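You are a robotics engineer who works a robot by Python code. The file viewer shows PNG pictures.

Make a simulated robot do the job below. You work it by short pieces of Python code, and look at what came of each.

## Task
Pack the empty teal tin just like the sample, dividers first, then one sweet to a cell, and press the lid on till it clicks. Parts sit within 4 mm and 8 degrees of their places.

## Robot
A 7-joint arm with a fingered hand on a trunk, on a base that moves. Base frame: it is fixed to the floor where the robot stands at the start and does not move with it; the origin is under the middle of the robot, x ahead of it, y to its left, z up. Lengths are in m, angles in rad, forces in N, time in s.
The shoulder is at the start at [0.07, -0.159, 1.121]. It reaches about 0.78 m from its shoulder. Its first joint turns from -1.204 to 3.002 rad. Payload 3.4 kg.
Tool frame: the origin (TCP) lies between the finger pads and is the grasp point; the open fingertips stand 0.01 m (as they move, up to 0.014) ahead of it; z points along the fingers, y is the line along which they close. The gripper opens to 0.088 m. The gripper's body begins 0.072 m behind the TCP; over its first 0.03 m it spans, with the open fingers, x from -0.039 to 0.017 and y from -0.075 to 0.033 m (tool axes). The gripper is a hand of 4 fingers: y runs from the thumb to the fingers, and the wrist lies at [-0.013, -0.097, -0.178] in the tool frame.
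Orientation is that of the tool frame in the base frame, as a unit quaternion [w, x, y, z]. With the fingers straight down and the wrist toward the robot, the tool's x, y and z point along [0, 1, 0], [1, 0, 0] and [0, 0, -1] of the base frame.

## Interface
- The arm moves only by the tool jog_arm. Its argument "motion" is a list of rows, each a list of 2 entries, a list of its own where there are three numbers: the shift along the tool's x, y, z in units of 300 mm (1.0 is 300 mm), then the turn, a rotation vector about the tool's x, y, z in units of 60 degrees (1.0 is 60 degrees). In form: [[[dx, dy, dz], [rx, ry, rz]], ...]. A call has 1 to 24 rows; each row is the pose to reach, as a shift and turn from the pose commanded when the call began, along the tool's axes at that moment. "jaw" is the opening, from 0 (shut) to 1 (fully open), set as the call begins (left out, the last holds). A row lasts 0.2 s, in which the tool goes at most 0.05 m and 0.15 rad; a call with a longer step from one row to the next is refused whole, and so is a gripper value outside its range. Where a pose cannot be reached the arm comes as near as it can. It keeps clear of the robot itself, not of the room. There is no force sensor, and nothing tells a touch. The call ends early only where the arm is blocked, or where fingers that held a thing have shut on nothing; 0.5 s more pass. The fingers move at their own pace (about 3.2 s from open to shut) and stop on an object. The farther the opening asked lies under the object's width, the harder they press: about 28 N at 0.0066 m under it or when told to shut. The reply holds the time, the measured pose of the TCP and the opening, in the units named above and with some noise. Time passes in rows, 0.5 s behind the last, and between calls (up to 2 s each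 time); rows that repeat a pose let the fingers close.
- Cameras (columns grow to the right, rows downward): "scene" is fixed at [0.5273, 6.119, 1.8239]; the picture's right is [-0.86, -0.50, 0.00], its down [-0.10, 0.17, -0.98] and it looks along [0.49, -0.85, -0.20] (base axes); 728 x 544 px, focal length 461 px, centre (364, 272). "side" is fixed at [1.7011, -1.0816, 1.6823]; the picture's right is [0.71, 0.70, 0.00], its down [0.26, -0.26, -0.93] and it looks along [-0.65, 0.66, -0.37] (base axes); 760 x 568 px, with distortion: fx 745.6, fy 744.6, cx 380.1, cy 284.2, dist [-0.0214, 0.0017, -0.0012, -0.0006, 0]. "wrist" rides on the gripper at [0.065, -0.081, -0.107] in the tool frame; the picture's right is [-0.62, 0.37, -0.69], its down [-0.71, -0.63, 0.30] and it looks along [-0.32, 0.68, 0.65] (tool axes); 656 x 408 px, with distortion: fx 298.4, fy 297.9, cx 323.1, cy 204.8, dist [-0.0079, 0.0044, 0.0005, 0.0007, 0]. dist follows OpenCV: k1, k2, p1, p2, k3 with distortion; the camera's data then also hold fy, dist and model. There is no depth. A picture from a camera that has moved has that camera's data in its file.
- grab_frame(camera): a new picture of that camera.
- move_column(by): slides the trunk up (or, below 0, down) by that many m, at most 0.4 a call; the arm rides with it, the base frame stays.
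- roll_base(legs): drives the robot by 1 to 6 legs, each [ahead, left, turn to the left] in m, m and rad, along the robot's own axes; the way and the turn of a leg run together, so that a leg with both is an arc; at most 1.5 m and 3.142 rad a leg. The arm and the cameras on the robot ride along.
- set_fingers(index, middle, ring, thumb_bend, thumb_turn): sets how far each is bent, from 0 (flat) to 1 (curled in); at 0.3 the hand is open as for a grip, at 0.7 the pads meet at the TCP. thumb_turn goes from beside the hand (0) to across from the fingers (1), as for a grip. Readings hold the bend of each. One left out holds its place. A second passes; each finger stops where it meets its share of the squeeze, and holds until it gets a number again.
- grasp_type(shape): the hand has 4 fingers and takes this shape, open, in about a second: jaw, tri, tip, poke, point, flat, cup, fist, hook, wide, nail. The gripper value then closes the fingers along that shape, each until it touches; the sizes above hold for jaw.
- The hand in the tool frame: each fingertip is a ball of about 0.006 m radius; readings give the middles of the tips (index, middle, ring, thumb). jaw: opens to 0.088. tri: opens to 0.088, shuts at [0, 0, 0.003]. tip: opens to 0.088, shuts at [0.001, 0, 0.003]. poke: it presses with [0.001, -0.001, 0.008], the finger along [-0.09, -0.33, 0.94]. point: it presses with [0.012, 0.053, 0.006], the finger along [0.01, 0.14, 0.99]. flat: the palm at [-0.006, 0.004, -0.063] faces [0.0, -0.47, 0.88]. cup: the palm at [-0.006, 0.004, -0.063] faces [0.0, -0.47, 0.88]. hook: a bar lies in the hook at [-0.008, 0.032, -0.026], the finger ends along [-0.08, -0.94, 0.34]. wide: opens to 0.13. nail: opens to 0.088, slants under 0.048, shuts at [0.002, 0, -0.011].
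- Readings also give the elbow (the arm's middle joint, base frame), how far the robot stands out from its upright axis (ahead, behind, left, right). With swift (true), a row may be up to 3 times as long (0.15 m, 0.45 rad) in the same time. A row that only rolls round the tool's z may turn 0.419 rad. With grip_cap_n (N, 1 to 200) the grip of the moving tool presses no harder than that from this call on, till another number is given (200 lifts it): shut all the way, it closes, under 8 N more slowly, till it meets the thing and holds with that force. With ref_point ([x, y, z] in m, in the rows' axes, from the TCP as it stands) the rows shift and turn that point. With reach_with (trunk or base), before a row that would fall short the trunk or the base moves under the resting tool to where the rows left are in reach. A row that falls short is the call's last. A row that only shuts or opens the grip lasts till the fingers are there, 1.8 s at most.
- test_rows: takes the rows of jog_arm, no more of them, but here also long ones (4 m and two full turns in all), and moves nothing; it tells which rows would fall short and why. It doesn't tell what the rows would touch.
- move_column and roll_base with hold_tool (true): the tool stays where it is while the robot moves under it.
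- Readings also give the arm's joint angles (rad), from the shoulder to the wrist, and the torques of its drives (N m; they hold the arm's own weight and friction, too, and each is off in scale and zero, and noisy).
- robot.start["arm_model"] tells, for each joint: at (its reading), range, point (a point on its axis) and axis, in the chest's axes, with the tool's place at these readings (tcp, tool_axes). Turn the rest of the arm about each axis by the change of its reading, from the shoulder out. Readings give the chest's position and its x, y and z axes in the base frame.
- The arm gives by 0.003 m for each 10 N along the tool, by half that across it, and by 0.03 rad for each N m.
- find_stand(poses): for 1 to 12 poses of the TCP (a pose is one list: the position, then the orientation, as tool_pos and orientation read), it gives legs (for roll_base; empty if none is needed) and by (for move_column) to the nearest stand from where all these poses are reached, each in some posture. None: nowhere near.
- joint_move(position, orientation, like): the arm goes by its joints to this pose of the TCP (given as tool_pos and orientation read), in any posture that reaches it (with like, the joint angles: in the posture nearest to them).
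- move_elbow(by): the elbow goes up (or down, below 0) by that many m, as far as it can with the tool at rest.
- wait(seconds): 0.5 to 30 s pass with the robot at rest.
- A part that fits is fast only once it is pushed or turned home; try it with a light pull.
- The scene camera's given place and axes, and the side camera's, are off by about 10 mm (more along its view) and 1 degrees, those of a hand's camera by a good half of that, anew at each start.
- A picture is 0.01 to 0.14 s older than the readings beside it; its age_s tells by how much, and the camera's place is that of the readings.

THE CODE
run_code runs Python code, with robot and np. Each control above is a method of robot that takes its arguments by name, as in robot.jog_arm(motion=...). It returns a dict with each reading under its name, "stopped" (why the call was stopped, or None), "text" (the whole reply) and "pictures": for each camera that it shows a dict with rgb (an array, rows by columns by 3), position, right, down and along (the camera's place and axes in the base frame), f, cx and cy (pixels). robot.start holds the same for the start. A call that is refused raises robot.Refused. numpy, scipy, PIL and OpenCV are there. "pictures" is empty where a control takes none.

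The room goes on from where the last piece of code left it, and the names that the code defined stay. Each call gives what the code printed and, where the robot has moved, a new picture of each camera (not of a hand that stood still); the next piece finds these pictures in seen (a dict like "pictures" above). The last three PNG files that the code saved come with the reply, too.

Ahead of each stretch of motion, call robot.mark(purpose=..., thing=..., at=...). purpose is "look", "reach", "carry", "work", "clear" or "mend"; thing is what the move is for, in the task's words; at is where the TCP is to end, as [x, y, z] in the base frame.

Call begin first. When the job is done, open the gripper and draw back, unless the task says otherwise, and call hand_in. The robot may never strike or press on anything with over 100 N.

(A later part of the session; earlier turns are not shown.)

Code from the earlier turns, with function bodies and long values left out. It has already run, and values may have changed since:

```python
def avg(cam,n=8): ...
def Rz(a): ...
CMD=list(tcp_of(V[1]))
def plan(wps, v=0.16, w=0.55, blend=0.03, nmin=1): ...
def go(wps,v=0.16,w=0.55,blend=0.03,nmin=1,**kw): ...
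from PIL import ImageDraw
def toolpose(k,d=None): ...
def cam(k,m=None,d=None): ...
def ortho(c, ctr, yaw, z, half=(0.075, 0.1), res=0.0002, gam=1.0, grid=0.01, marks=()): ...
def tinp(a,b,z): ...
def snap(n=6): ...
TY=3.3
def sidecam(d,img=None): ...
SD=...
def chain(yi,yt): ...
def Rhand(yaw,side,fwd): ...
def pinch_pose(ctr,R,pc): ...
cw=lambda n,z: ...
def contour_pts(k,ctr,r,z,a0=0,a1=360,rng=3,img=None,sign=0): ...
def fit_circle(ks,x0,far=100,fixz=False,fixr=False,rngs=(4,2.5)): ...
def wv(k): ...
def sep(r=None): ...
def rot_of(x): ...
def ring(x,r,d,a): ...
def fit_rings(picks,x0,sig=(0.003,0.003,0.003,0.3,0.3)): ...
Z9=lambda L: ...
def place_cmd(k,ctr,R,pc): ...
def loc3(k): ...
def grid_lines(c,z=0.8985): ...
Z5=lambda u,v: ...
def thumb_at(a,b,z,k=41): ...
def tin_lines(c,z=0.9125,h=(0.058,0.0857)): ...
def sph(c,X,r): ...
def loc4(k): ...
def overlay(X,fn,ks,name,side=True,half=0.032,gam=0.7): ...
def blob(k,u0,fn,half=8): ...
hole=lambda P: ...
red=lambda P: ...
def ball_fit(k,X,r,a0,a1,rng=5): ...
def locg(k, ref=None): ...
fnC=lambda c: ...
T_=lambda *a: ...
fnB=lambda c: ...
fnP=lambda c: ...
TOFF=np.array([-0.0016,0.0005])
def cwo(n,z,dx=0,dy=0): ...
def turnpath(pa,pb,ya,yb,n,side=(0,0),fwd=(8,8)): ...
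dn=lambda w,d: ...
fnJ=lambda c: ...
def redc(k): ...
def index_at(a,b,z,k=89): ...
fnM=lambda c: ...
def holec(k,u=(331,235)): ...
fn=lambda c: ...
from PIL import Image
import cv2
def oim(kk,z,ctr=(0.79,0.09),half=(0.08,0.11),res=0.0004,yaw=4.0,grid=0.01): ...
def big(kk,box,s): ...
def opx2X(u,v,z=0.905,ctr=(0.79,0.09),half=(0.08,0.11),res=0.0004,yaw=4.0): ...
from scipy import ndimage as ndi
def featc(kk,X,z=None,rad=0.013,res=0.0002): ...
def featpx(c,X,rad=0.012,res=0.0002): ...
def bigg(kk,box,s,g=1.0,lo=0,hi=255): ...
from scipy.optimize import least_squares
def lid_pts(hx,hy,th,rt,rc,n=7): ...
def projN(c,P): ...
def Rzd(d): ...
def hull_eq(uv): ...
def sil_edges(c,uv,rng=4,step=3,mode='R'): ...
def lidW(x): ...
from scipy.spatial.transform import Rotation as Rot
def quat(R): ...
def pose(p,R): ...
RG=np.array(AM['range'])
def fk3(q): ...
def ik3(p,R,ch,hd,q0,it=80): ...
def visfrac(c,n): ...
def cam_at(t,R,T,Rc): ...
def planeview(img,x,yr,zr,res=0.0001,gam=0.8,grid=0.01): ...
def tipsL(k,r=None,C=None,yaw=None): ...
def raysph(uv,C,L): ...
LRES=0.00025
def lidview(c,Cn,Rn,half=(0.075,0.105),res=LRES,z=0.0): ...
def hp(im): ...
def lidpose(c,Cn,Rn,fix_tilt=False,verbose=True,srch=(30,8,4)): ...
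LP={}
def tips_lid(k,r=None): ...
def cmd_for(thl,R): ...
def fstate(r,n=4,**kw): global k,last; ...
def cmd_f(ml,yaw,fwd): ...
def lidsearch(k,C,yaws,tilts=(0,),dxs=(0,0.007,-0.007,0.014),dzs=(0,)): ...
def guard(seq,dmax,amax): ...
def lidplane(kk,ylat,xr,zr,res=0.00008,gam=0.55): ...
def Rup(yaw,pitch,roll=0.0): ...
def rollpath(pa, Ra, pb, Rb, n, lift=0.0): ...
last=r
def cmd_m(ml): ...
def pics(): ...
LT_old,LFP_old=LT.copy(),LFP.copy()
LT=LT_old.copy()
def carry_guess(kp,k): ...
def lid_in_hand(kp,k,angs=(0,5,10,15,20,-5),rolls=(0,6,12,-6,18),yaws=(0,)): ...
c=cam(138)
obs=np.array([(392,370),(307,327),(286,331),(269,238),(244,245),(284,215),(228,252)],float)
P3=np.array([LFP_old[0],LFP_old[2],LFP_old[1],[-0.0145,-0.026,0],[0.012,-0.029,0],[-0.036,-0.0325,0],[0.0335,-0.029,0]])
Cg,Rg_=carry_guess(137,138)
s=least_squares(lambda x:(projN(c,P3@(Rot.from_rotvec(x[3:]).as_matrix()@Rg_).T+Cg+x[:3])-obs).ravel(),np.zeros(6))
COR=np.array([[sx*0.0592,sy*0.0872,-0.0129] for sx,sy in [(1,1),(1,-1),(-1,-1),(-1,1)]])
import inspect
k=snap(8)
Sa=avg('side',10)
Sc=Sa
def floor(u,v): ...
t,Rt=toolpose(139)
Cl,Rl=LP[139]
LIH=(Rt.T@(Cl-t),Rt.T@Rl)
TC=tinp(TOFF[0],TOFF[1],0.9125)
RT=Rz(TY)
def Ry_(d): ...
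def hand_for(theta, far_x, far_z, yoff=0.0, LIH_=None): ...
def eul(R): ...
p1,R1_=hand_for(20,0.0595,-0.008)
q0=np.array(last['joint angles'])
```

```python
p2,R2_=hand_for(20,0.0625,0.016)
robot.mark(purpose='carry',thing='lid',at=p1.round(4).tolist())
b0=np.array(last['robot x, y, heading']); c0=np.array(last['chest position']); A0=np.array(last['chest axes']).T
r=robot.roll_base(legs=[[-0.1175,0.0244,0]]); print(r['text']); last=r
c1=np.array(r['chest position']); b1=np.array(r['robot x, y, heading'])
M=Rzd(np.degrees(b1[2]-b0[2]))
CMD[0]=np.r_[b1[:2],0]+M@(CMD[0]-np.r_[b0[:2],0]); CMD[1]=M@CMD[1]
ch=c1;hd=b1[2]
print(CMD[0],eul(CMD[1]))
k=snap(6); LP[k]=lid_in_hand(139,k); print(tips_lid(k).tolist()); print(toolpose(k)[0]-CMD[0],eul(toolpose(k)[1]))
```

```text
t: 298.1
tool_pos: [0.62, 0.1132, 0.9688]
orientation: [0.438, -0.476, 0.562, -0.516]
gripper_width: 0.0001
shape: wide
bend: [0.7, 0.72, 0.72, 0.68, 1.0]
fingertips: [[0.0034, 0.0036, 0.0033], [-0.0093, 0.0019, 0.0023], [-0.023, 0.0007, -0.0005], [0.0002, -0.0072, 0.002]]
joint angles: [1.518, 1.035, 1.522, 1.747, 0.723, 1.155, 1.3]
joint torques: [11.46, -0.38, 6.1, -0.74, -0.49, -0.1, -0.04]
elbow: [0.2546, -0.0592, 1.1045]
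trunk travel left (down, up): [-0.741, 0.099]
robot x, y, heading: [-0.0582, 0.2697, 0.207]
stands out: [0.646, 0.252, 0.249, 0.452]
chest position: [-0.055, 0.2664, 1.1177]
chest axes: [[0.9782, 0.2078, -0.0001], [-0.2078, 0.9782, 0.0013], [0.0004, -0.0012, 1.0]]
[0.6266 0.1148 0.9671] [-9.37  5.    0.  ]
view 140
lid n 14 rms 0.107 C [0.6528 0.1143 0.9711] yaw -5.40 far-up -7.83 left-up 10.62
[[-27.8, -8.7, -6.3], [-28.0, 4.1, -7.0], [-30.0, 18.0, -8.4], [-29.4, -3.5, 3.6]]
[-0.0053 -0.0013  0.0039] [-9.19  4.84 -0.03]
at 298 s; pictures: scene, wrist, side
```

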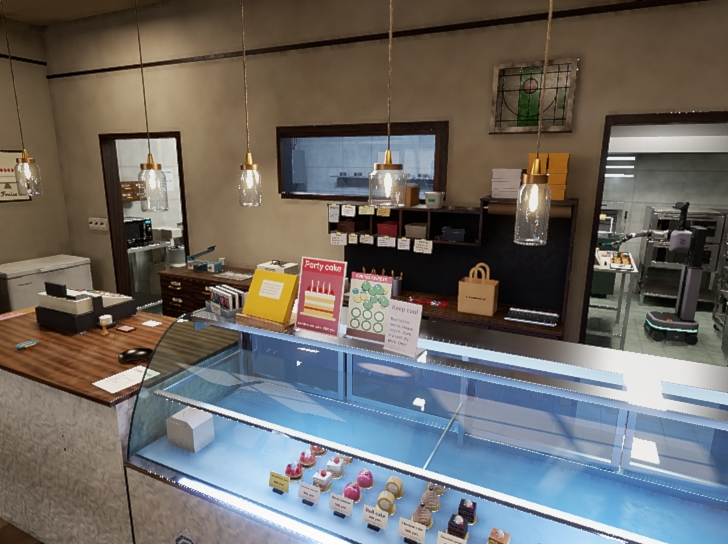

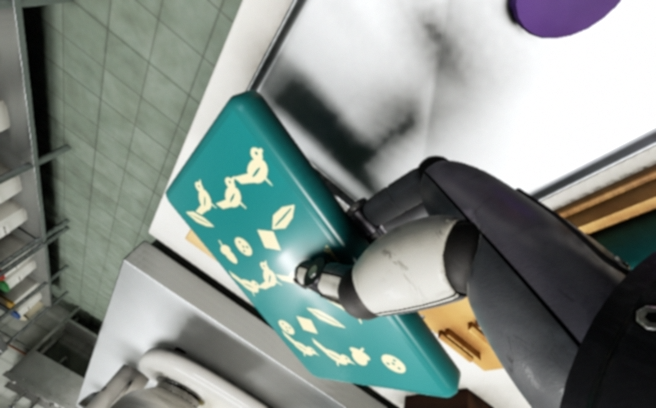

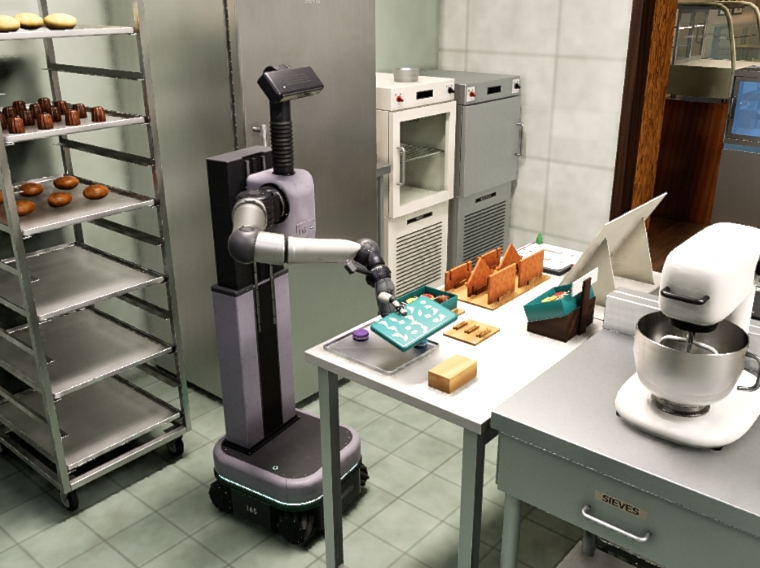

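```python
CMD[0]=np.array([0.7443,0.1088,0.9671])+(toolpose(140)[0]-toolpose(139)[0])*[1,1,0]; CMD[1]=Rup(-9.45,5,0); print(CMD[0])
def lih(k):
    t,Rt=toolpose(k); Cl,Rl=LP[k]; return (Rt.T@(Cl-t),Rt.T@Rl)
LIH=lih(140)
p2,R2_=hand_for(20,0.0625,0.016); print(p2,eul(R2_))
Rm=Rot.from_rotvec(Rot.from_matrix(R2_@CMD[1].T).as_rotvec()*0.4).as_matrix()@CMD[1]
wps=[(CMD[0]*0.6+p2*0.4+[0,0,0.015],Rm),(p2,R2_)]
seq=plan(wps,0.12,0.4,0.05)
for p,R in seq:
    C=p+R@LIH[0]; Rl=R@LIH[1]; print(p.round(3),'low corner',(np.array(COR)@Rl.T+C)[:,2].min().round(4),'fingers',min((p+R@np.array(x))[2] for x in [(-0.03,0.0365,-0.029),(0.01,0.0365,-0.029),(-0.035,0.036,-0.072)]).round(4))
last=go(wps,0.12,0.4,0.05)
kp=k;k=snap(8); LP[k]=lid_in_hand(kp,k,rolls=(0,-6,6,-12,12)); print(tips_lid(k).tolist()); print(toolpose(k)[0]-CMD[0],eul(toolpose(k)[1]))
pics()
```

```text
[0.6245 0.1103 0.9671]
[0.4782 0.3208 0.9681] [  0.01  16.35 -11.35]
[0.621 0.115 0.968] low corner 0.9311 fingers 0.9341
[0.611 0.129 0.971] low corner 0.9336 fingers 0.9367
[0.598 0.148 0.974] low corner 0.9369 fingers 0.9402
[0.585 0.167 0.977] low corner 0.9399 fingers 0.9433
[0.572 0.186 0.979] low corner 0.9415 fingers 0.9453
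[0.558 0.206 0.979] low corner 0.9418 fingers 0.9459
[0.545 0.225 0.979] low corner 0.9409 fingers 0.9454
[0.531 0.244 0.977] low corner 0.9386 fingers 0.9437
[0.518 0.263 0.975] low corner 0.9361 fingers 0.9418
[0.505 0.283 0.972] low corner 0.9336 fingers 0.9399
[0.491 0.302 0.97 ] low corner 0.931 fingers 0.938
[0.481 0.316 0.969] low corner 0.9291 fingers 0.9367
[0.478 0.321 0.968] low corner 0.9285 fingers 0.9363
stopped None | act [0.4759 0.3237 0.9722] [-168.44  -73.87    0.47] | act-cmd mm [-2.3  2.9  4.1] | w 0.0001 bend [0.7, 0.72, 0.71, 0.69, 1.0]
  q [1.59, 0.539, 1.522, 1.963, 0.929, 1.689, 1.491] tau [12.4, -0.77, 5.52, -1.1, -0.53, 0.27, -0.05] chest [-0.0545, 0.2669, 1.118] 
  tips [[0.0039, 0.003, 0.003], [-0.0105, 0.0021, 0.0021], [-0.0241, 0.0014, 0.0009], [-0.0012, -0.0081, 0.0027]]
view 141
lid n 14 rms 0.068 C [0.5062 0.3293 0.9657] yaw 1.73 far-up -18.56 left-up -3.30
[[-28.0, -8.8, -6.2], [-28.4, 5.6, -7.1], [-29.2, 19.2, -8.2], [-28.5, -2.4, 4.2]]
[-0.0023  0.0029  0.0041] [  0.13  16.13 -11.07]
at 301 s; pictures: scene, wrist, side, s.png, w.png
```

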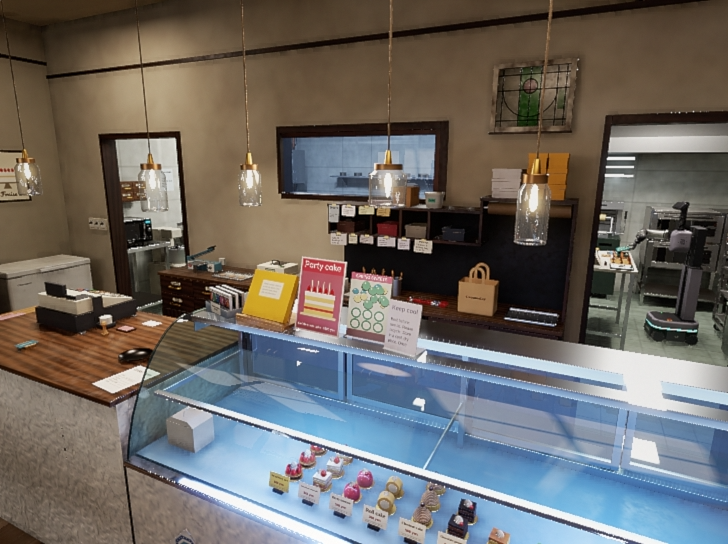

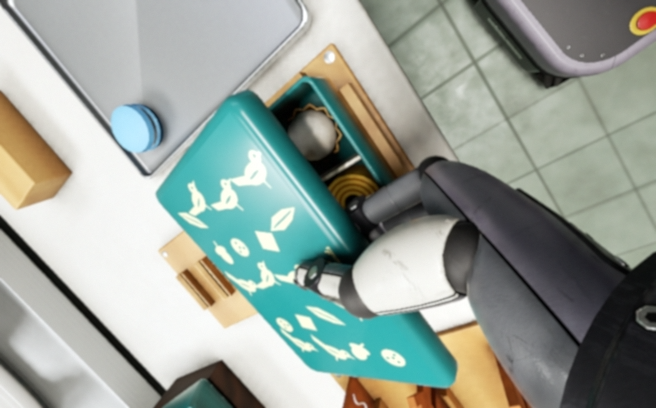

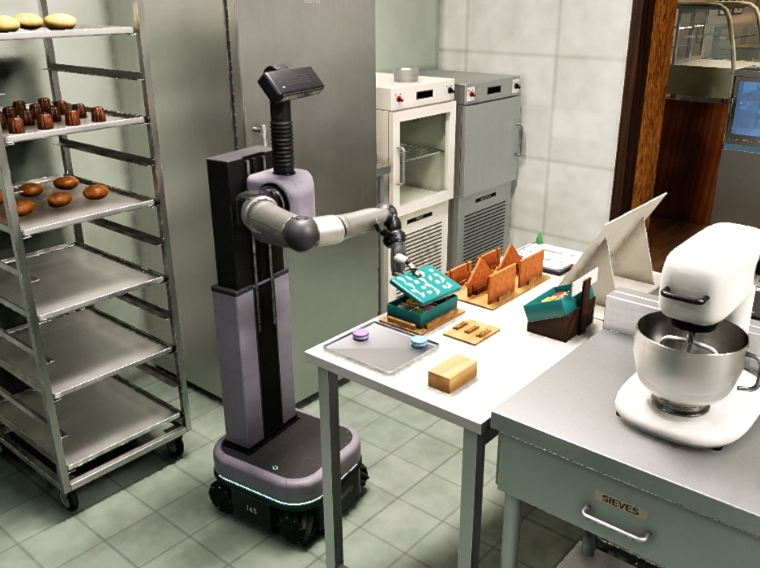

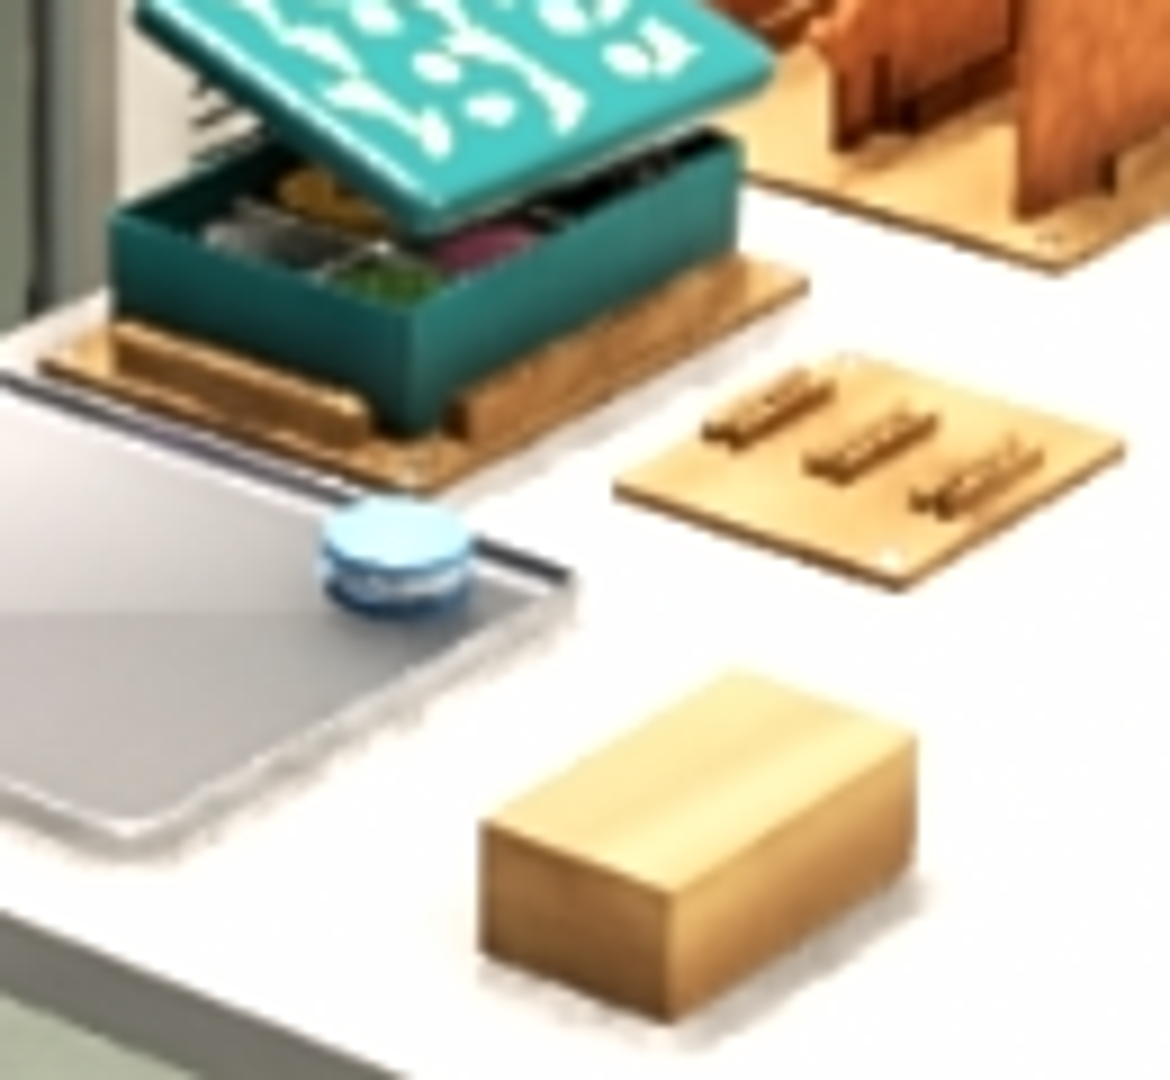

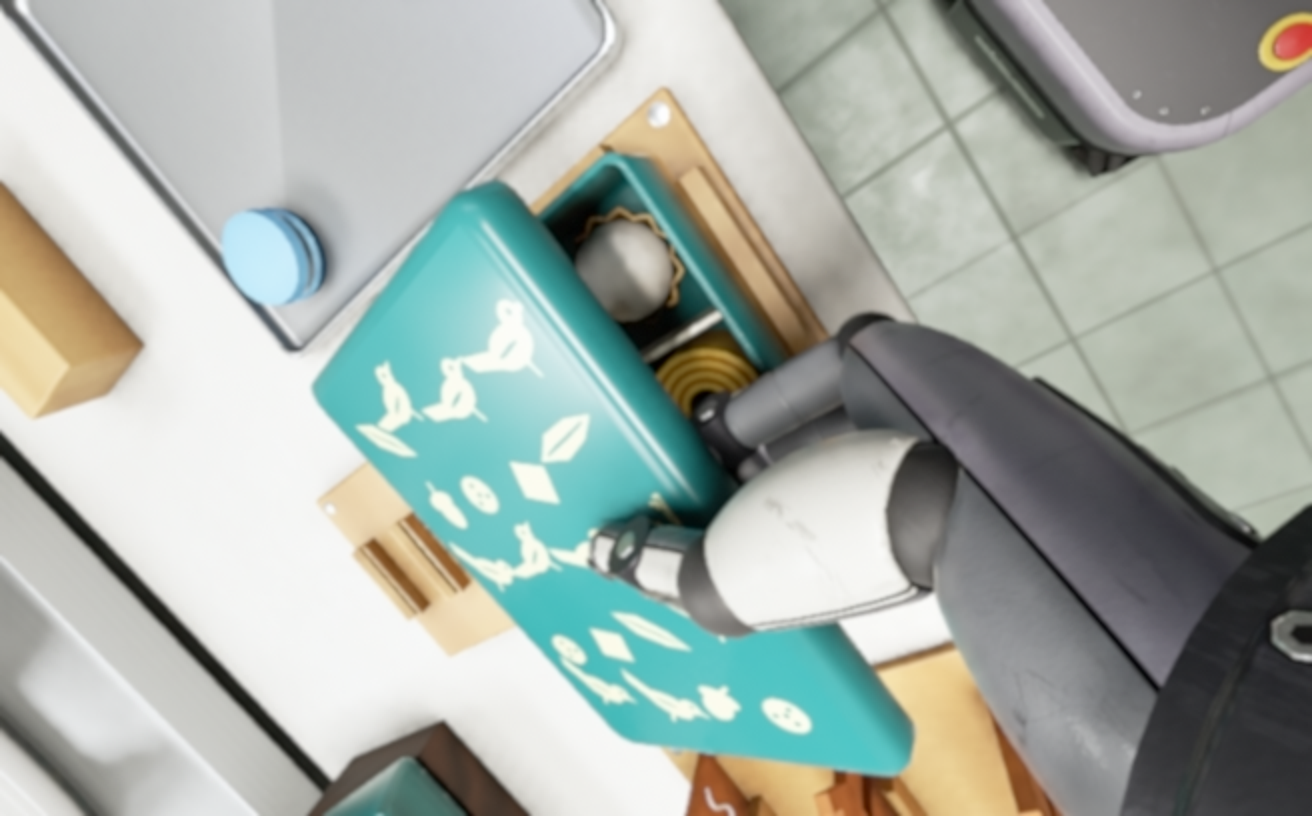

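```python
def rrect(hx,hy,r,n=8):
    o=[]
    for cx,cy,a0 in [(hx-r,hy-r,0),(-hx+r,hy-r,90),(-hx+r,-hy+r,180),(hx-r,-hy+r,270)]:
        for a in np.radians(np.linspace(a0,a0+90,n)): o.append((cx+r*np.cos(a),cy+r*np.sin(a),0))
    return np.array(o+[o[0]])
def tinortho(k,z=0.9115,half=(0.08,0.11),res=0.00015,gam=0.7):
    im=ortho(cam(k),TC,TY,z,half,res,gam); d=ImageDraw.Draw(im)
    for hx,hy,col in [(0.0573,0.0853,(255,255,0)),(0.0544,0.0822,(255,0,255))]:
        P=rrect(hx,hy,0.003); uv=np.c_[(half[1]-P[:,1])/res,(half[0]-P[:,0])/res]
        for a,b in zip(uv[:-1],uv[1:]):
            n=max(2,int(np.linalg.norm(b-a)/8))
            for q in np.linspace(a,b,n): d.point(tuple(q),fill=col)
    return im
tinortho(k).save('a.png')
Sa=avg('side',16); SS={k:Sa}; sc=sidecam(SD,Sa)
def sideover(sc,L=None,box=(380,258,470,338),s=13,gam=0.8):
    im=Image.fromarray((np.clip(sc['rgbf']/255,0,1)**gam*255).astype(np.uint8)).crop(box).resize(((box[2]-box[0])*s,(box[3]-box[1])*s),Image.BICUBIC); d=ImageDraw.Draw(im)
    def dr(P,col):
        uv=(projN(sc,P)+0.5-box[:2])*s
        for a,b in zip(uv[:-1],uv[1:]):
            for q in np.linspace(a,b,max(2,int(np.linalg.norm(b-a)/5))): d.point(tuple(q),fill=col)
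    dr(rrect(0.0573,0.0853,0.005)@RT.T+TC,(255,255,0))
    if L is not None:
        dr((rrect(0.0592,0.0872,0.007)+[0,0,-0.0129])@L[1].T+L[0],(255,0,0)); dr((rrect(0.0592,0.0872,0.007))@L[1].T+L[0],(255,0,255))
    return im
sideover(sc,LP[k]).save('b.png')
print(((COR@LP[k][1].T+LP[k][0]-TC)@RT*1000).round(1))
```

```text
[[ 62.1  87.2  17.2]
 [ 60.7 -86.9  27.2]
 [-51.5 -83.8  64.9]
 [-50.1  90.3  54.9]]
at 301 s; pictures: a.png, b.png
```

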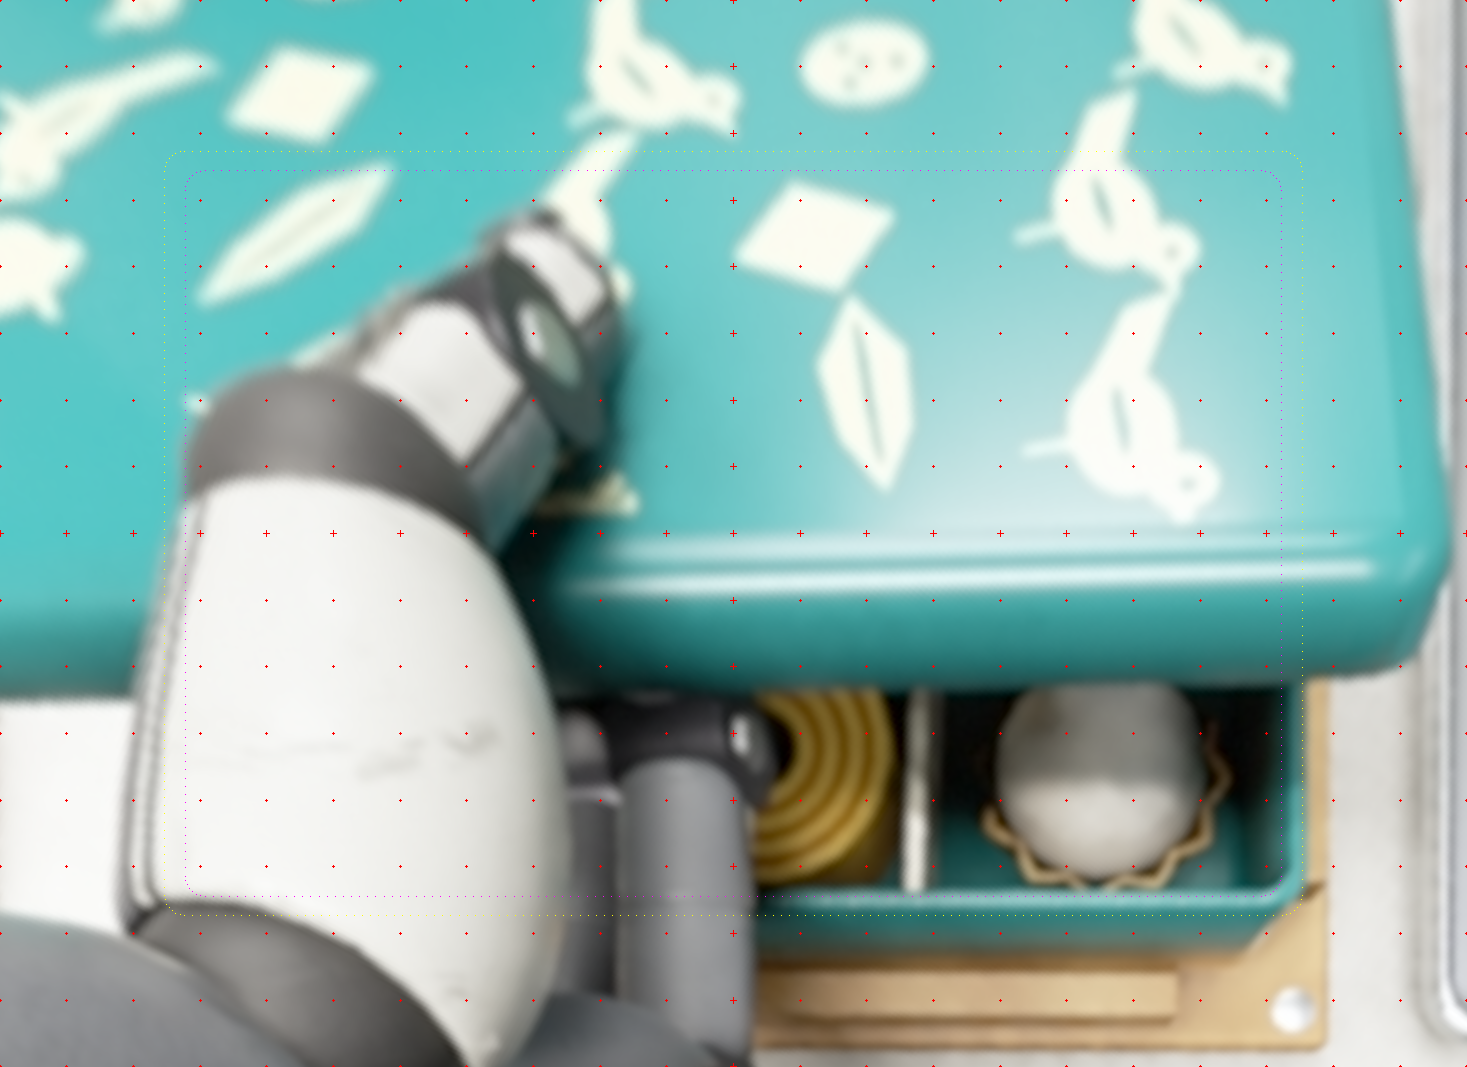

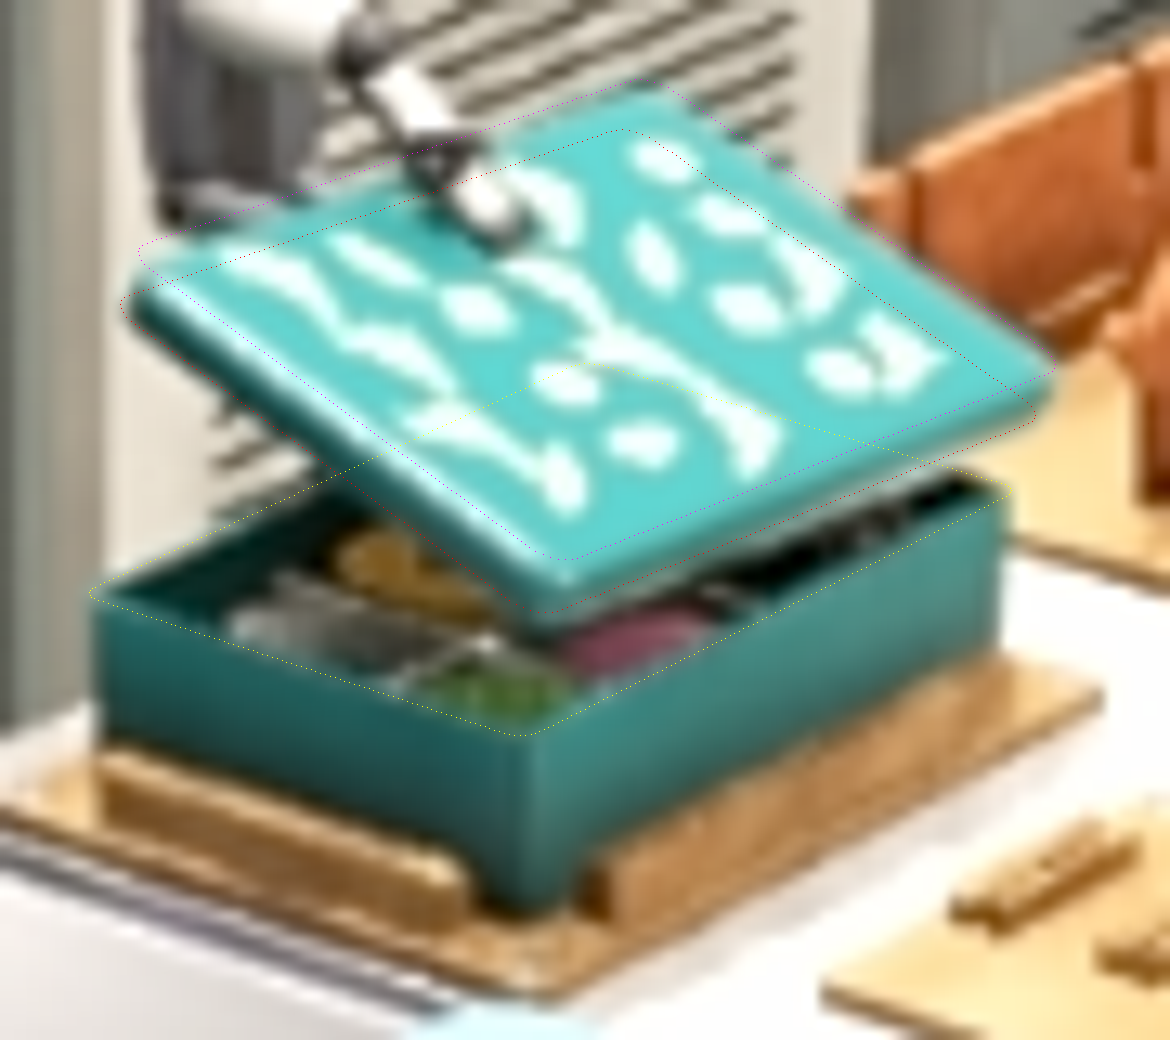

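```python
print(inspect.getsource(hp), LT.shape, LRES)
def edge_profile(c,axis,pos,rng_other,z,w=0.004):
    # tin-frame scan across an edge; returns offsets and mean rgb
    s=np.arange(-w,w+1e-9,0.0001); o=np.linspace(*rng_other,30)
    S_,O_=np.meshgrid(s+pos,o,indexing='ij')
    P=(np.c_[S_.ravel(),O_.ravel(),np.full(S_.size,z)] if axis==0 else np.c_[O_.ravel(),S_.ravel(),np.full(S_.size,z)])@RT.T+TC
    uv=projN(c,P).astype(np.float32)
    return s+pos,cv2.remap(c['rgbf'].astype(np.float32),uv[:,0].reshape(S_.shape),uv[:,1].reshape(S_.shape),cv2.INTER_CUBIC).mean(1)
def edge_at(c,*a,**kw):
    s,pr=edge_profile(c,*a,**kw); g=np.linalg.norm(ndi.gaussian_filter1d(pr,2,axis=0,order=1,mode='nearest'),axis=1); return round(s[np.argmax(g)]*1000,1)
c=cam(k)
print('right outer',[edge_at(c,1,-0.0855,(a,a+0.008),-0.001) for a in (-0.05,-0.042,-0.034)])
print('near inner',[edge_at(c,0,-0.0535,(a,a+0.005),-0.0005,w=0.003) for a in (-0.078,-0.037,-0.025)])
# lid's right silhouette in the lid frame
def lid_edge(c,L,axis,pos,rng,z,w=0.004):
    s=np.arange(-w,w+1e-9,0.0001); o=np.linspace(*rng,30); S_,O_=np.meshgrid(s+pos,o,indexing='ij')
    P=(np.c_[S_.ravel(),O_.ravel(),np.full(S_.size,z)] if axis==0 else np.c_[O_.ravel(),S_.ravel(),np.full(S_.size,z)])@L[1].T+L[0]
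    uv=projN(c,P).astype(np.float32); pr=cv2.remap(c['rgbf'].astype(np.float32),uv[:,0].reshape(S_.shape),uv[:,1].reshape(S_.shape),cv2.INTER_CUBIC).mean(1)
    g=np.linalg.norm(ndi.gaussian_filter1d(pr,2,axis=0,order=1,mode='nearest'),axis=1); return round((s+pos)[np.argmax(g)]*1000,1)
print('cam in lid',((c['position']-LP[k][0])@LP[k][1]*1000).round(1),'cam in tin',((c['position']-TC)@RT*1000).round(1))
print('lid right',[lid_edge(c,LP[k],1,-0.0872,(a,a+0.015),-0.003) for a in (-0.045,-0.02,0.005,0.03)])
print('lid near bottom',[lid_edge(c,LP[k],0,-0.0592,(a,a+0.008),-0.0129) for a in (-0.075,-0.066,0.06,0.07)])
# side camera: shift of the lid pattern
def side_lid(sc,L):
    T0=cv2.resize(cv2.GaussianBlur(LT,(0,0),0.0022/LRES),None,fx=LRES/0.001,fy=LRES/0.001,interpolation=cv2.INTER_AREA)
    xs=0.075-(np.arange(T0.shape[0])+0.5)*0.001+LRES/2; ys=0.105-(np.arange(T0.shape[1])+0.5)*0.001+LRES/2
    X,Y=np.meshgrid(xs,ys,indexing='ij'); m=(X>-0.005)&(X<0.047)&(np.abs(Y)<0.074)
    uv=projN(sc,np.c_[X[m],Y[m],0*X[m]]@L[1].T+L[0]); g=sc['rgbf'][...,0]; t=T0[m] if T0.ndim==2 else T0[m].mean(-1)
    f=lambda d:-np.corrcoef(ndi.map_coordinates(g,[uv[:,1]+d[1],uv[:,0]+d[0]],order=1),t)[0,1]
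    from scipy.optimize import minimize
    s=minimize(f,[0.1,0.1],method='Nelder-Mead',options=dict(initial_simplex=[[0,0],[.5,0],[0,.5]],xatol=1e-3)); D=(L[0]-sc['position'])@sc['along']/745
    return (s.x*D*1000).round(2),round(-s.fun,3)
print('side shift mm (right,down)',side_lid(sc,LP[k]))
```

```text
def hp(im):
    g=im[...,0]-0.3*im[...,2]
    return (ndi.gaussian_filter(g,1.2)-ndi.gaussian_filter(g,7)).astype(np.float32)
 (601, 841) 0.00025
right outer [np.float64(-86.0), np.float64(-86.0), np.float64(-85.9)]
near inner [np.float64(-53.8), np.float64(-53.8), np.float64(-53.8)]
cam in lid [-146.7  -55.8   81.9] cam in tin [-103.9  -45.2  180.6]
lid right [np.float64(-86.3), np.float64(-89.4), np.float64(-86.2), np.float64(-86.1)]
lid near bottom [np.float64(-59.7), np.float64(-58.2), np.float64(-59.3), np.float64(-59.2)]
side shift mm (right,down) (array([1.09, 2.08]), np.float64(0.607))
at 301 s; pictures: none, as the robot has not moved
```

```python
def Rx_(d): return Rot.from_rotvec([np.radians(d),0,0]).as_matrix()
def lid_target(theta,far_x,far_y,far_z,roll=0.0,yaw=0.0):
    Rl=RT@Rzd(yaw)@Rx_(roll)@Ry_(theta); return TC+RT@np.array([far_x,far_y,far_z])/1000-Rl@np.array([0.0592,0,-0.0129]),Rl
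def cmd_for(k,L):
    C0,Rl0=LP[k]; t,_=toolpose(k); M=L[1]@Rl0.T
    return CMD[0]+(L[0]+M@(t-C0))-t, M@CMD[1]
FING=np.array([(-0.028,0.029,-0.031),(-0.011,0.029,-0.029),(0.008,0.029,-0.029),(-0.03,0.027,-0.072)])
def fing_tin(p,R): return ((FING@R.T+p-TC)@RT*1000).round(1)
def state():
    global k
    kp=k;k=snap(8); LP[k]=lid_in_hand(kp,k,angs=(0,-5,5,-10,-15,-20,-25,-30,10),rolls=(0,-6,6,-12,12))
    print('tips',tips_lid(k).tolist()); print('act-cmd',((toolpose(k)[0]-CMD[0])*1000).round(1),eul(toolpose(k)[1]))
    print('corners FL FR NR NL',((COR@LP[k][1].T+LP[k][0]-TC)@RT*1000).round(1).tolist())
    print('PIP in tin',fing_tin(*toolpose(k)).tolist())
    c=cam(k)
    print('right outer',[float(edge_at(c,1,-0.0855,(a,a+0.006),-0.001)) for a in (-0.05,-0.044)],'near inner',[float(edge_at(c,0,-0.0535,(a,a+0.005),-0.0005,w=0.003)) for a in (-0.078,-0.037,-0.025)])
    SS[k]=avg('side',16); sc=sidecam(SD,SS[k]); print('side shift',side_lid(sc,LP[k]))
    sideover(sc,LP[k]).save('b.png'); bigg(k,(0,0,656,408),2,0.75).save('w.png')
pn,Rn=cmd_for(k,lid_target(24,62.7,0.5,0.2,-3)); print(pn-CMD[0],eul(Rn)); print(fing_tin(pn+toolpose(k)[0]-CMD[0],Rn))
last=go([(pn,Rn)],0.03,0.12,0.01)
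state()
```

```text
[ 0.0052  0.0001 -0.0144] [  0.17  21.75 -11.33]
[[-56.1  22.4  25.3]
 [-53.9   5.5  27.6]
 [-53.5 -13.1  31.1]
 [-93.4  26.7  41.9]]
stopped None | act [0.4792 0.3252 0.9587] [-167.96  -68.22    0.95] | act-cmd mm [-4.1  4.3  5. ] | w 0.0001 bend [0.7, 0.72, 0.71, 0.69, 1.0]
  q [1.573, 0.536, 1.538, 1.904, 1.009, 1.662, 1.431] tau [11.88, -0.76, 5.83, -1.0, -0.34, 0.19, -0.02] chest [-0.0543, 0.2664, 1.1187] 
  tips [[0.0047, 0.003, 0.0031], [-0.0097, 0.0017, 0.0017], [-0.0246, 0.0002, 0.0005], [-0.0012, -0.0081, 0.0027]]
view 142
lid n 14 rms 0.068 C [0.5088 0.331  0.9493] yaw 2.17 far-up -24.21 left-up -2.88
tips [[-27.9, -9.5, -6.1], [-28.9, 4.9, -6.7], [-29.6, 19.9, -7.1], [-28.5, -2.3, 4.1]]
act-cmd [-4.1  4.3  5. ] [  0.38  21.78 -11.02]
corners FL FR NR NL [[60.5, 89.3, -3.6], [61.0, -84.9, 5.2], [-47.0, -82.7, 53.7], [-47.5, 91.4, 45.0]]
PIP in tin [[-57.9, 23.9, 26.3], [-55.7, 7.1, 28.6], [-55.3, -11.6, 32.0], [-95.3, 28.1, 43.0]]
right outer [-84.8, -84.8] near inner [-53.7, -53.8, -55.9]
side shift (array([0.19, 2.44]), np.float64(0.63))
at 303 s; pictures: scene, wrist, side, b.png, w.png
```

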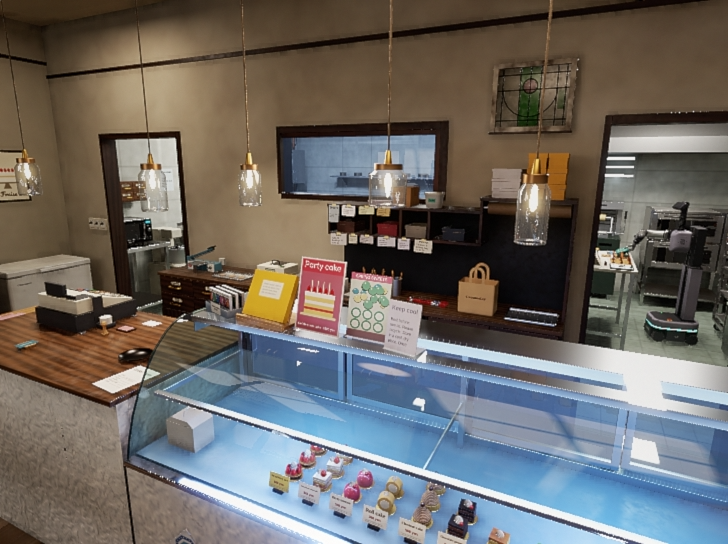

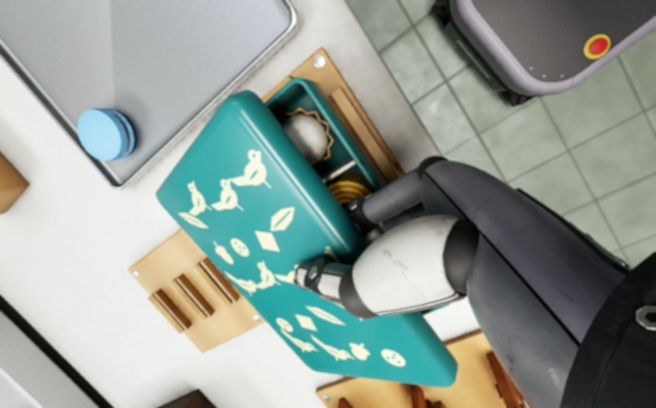

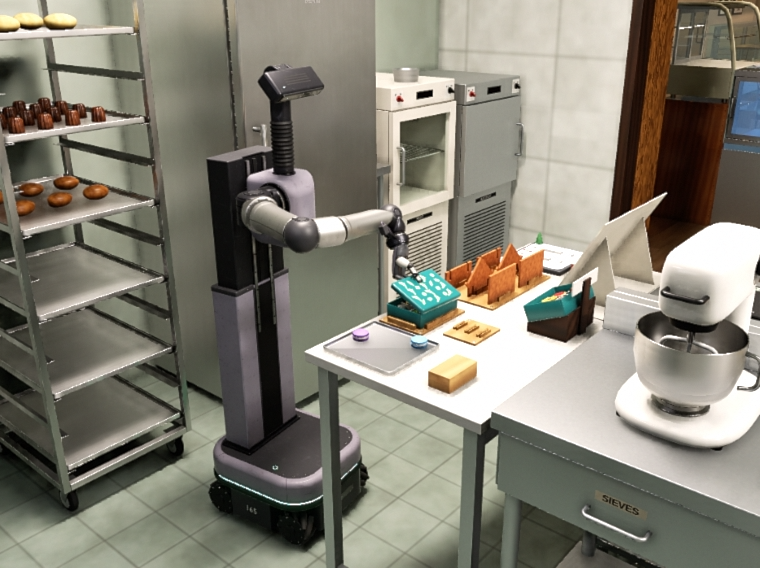

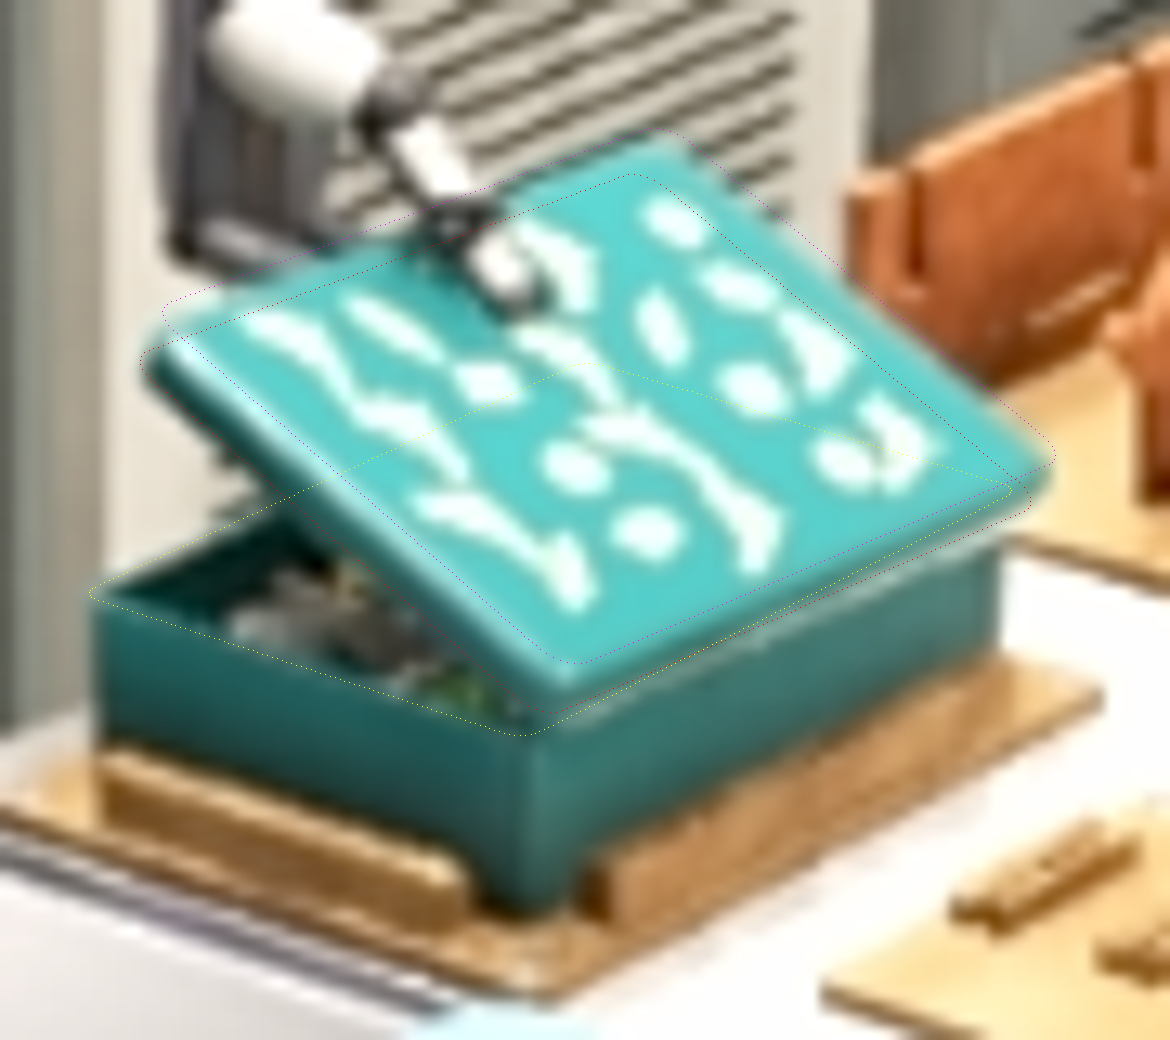

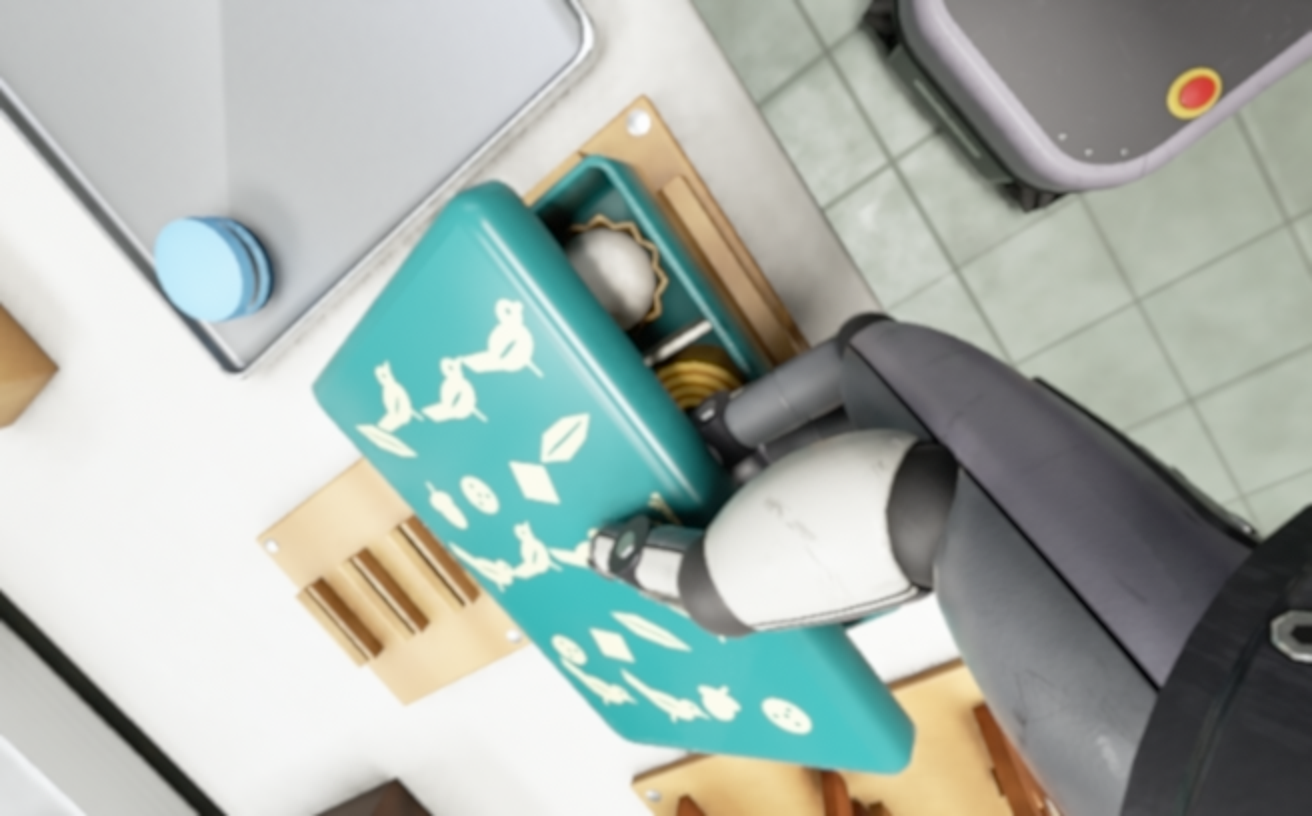

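```python
def face(c,L,axis,pos,rng,zr=(0.012,-0.035),res=0.00015,gam=0.8):
    o=np.arange(rng[0],rng[1],res); z=np.arange(zr[0],zr[1],-res); O_,Z_=np.meshgrid(o,z)
    P=(np.c_[np.full(O_.size,pos),O_.ravel(),Z_.ravel()] if axis==0 else np.c_[O_.ravel(),np.full(O_.size,pos),Z_.ravel()])@L[1].T+L[0]
    uv=projN(c,P).astype(np.float32); im=cv2.remap(c['rgbf'].astype(np.float32),uv[:,0].reshape(O_.shape),uv[:,1].reshape(O_.shape),cv2.INTER_CUBIC)
    out=np.ascontiguousarray((np.clip(im/255,0,1)**gam*255).astype(np.uint8))
    for gz in np.arange(-0.06,0.03,0.005):
        for go_ in np.arange(-0.1,0.1001,0.01):
            cv2.circle(out,(int((go_-rng[0])/res),int((zr[0]-gz)/res)),2 if abs(gz)<1e-6 else 1,(255,0,0),-1)
    return out,im,z
ims=[]
for kk in (141,142):
    sc=sidecam(SD,SS[kk]); sh=side_lid(sc,LP[kk])[0]/1000; L=(LP[kk][0]+sh[0]*sc['right']+sh[1]*sc['down'],LP[kk][1])
    ims+= [face(sc,L,0,0.0592,(-0.1,0.1))[0],face(sc,L,1,-0.0872,(-0.1,0.1))[0]]
Image.fromarray(np.vstack(ims)).save('a.png')
```

```text
at 303 s; pictures: a.png
```

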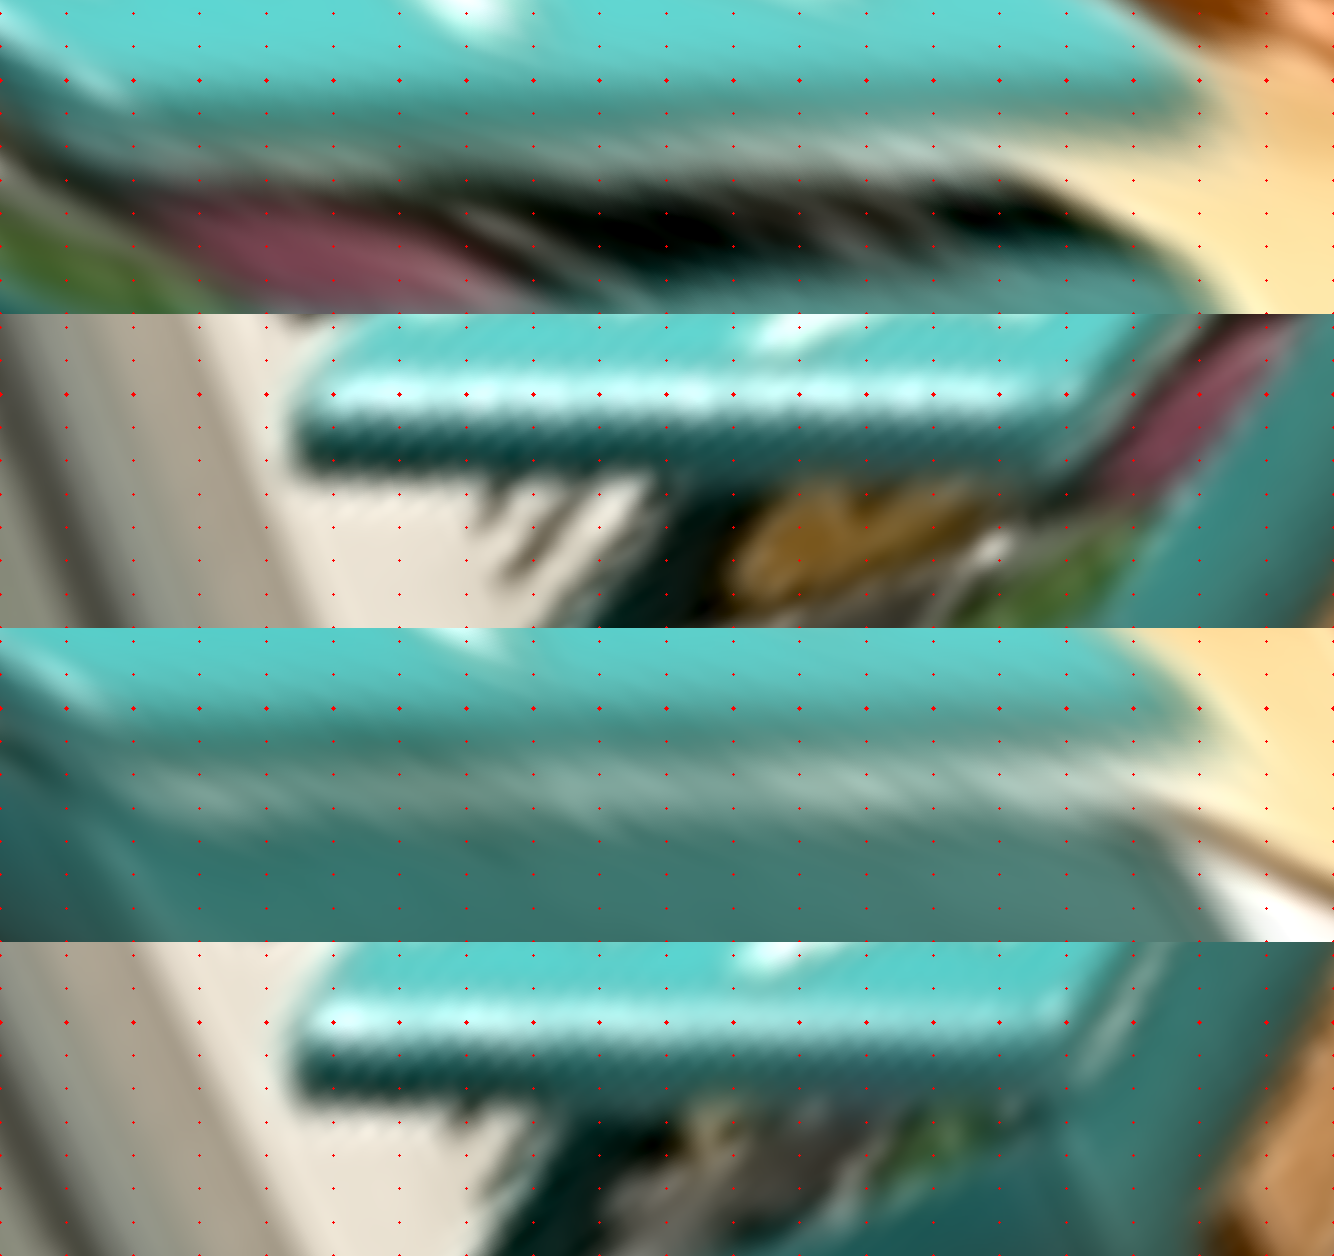

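```python
w1=cmd_for(k,lid_target(24.2,61.0,0.2,-1.0,-3))
w2=cmd_for(k,lid_target(23,61.0,0.2,-9.0,0))
for w in (w1,w2): print((w[0]-CMD[0]).round(4),eul(w[1]),fing_tin(w[0]+toolpose(k)[0]-CMD[0],w[1]).tolist())
last=go([w1,w2],0.008,0.06,0.001)
state()
```

```text
[ 0.0003 -0.0017 -0.0018] [ -0.03  21.71 -11.46] [[-57.6, 22.2, 24.3], [-55.4, 5.4, 26.7], [-55.1, -13.3, 30.2], [-94.9, 26.8, 40.9]]
[-0.0004 -0.0041 -0.0117] [ 1.18 20.65 -8.18] [[-58.1, 20.9, 14.9], [-56.0, 3.9, 16.5], [-55.7, -14.9, 19.0], [-95.8, 24.5, 31.0]]
stopped None | act [0.4783 0.319  0.9454] [-167.98  -69.28    3.65] | act-cmd mm [-4.7  2.2  3.4] | w 0.0001 bend [0.7, 0.71, 0.72, 0.69, 1.0]
  q [1.545, 0.578, 1.524, 1.946, 0.958, 1.607, 1.471] tau [11.21, -0.97, 5.45, -0.35, -0.35, 0.22, 0.03] chest [-0.0543, 0.2664, 1.1187] 
  tips [[0.0061, 0.0031, 0.0037], [-0.0095, 0.0016, 0.002], [-0.0242, 0.0001, -0.0005], [-0.0003, -0.0078, 0.0021]]
view 143
lid n 15 rms 0.063 C [0.5082 0.3249 0.9374] yaw 3.94 far-up -22.10 left-up 0.15
tips [[-27.6, -10.4, -6.2], [-28.6, 5.3, -6.7], [-30.5, 20.2, -7.2], [-29.1, -2.6, 3.8]]
act-cmd [-4.7  2.2  3.4] [ 1.38 20.67 -8.12]
corners FL FR NR NL [[60.2, 85.6, -9.1], [62.0, -88.8, -9.6], [-47.7, -90.0, 35.0], [-49.4, 84.4, 35.4]]
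PIP in tin [[-58.8, 18.7, 13.3], [-56.7, 1.8, 14.8], [-56.4, -17.0, 17.3], [-96.5, 22.2, 29.4]]
right outer [-86.4, -86.3] near inner [-53.9, -53.9, -54.0]
side shift (array([1.22, 1.52]), np.float64(0.658))
at 305 s; pictures: scene, wrist, side, b.png, w.png
```

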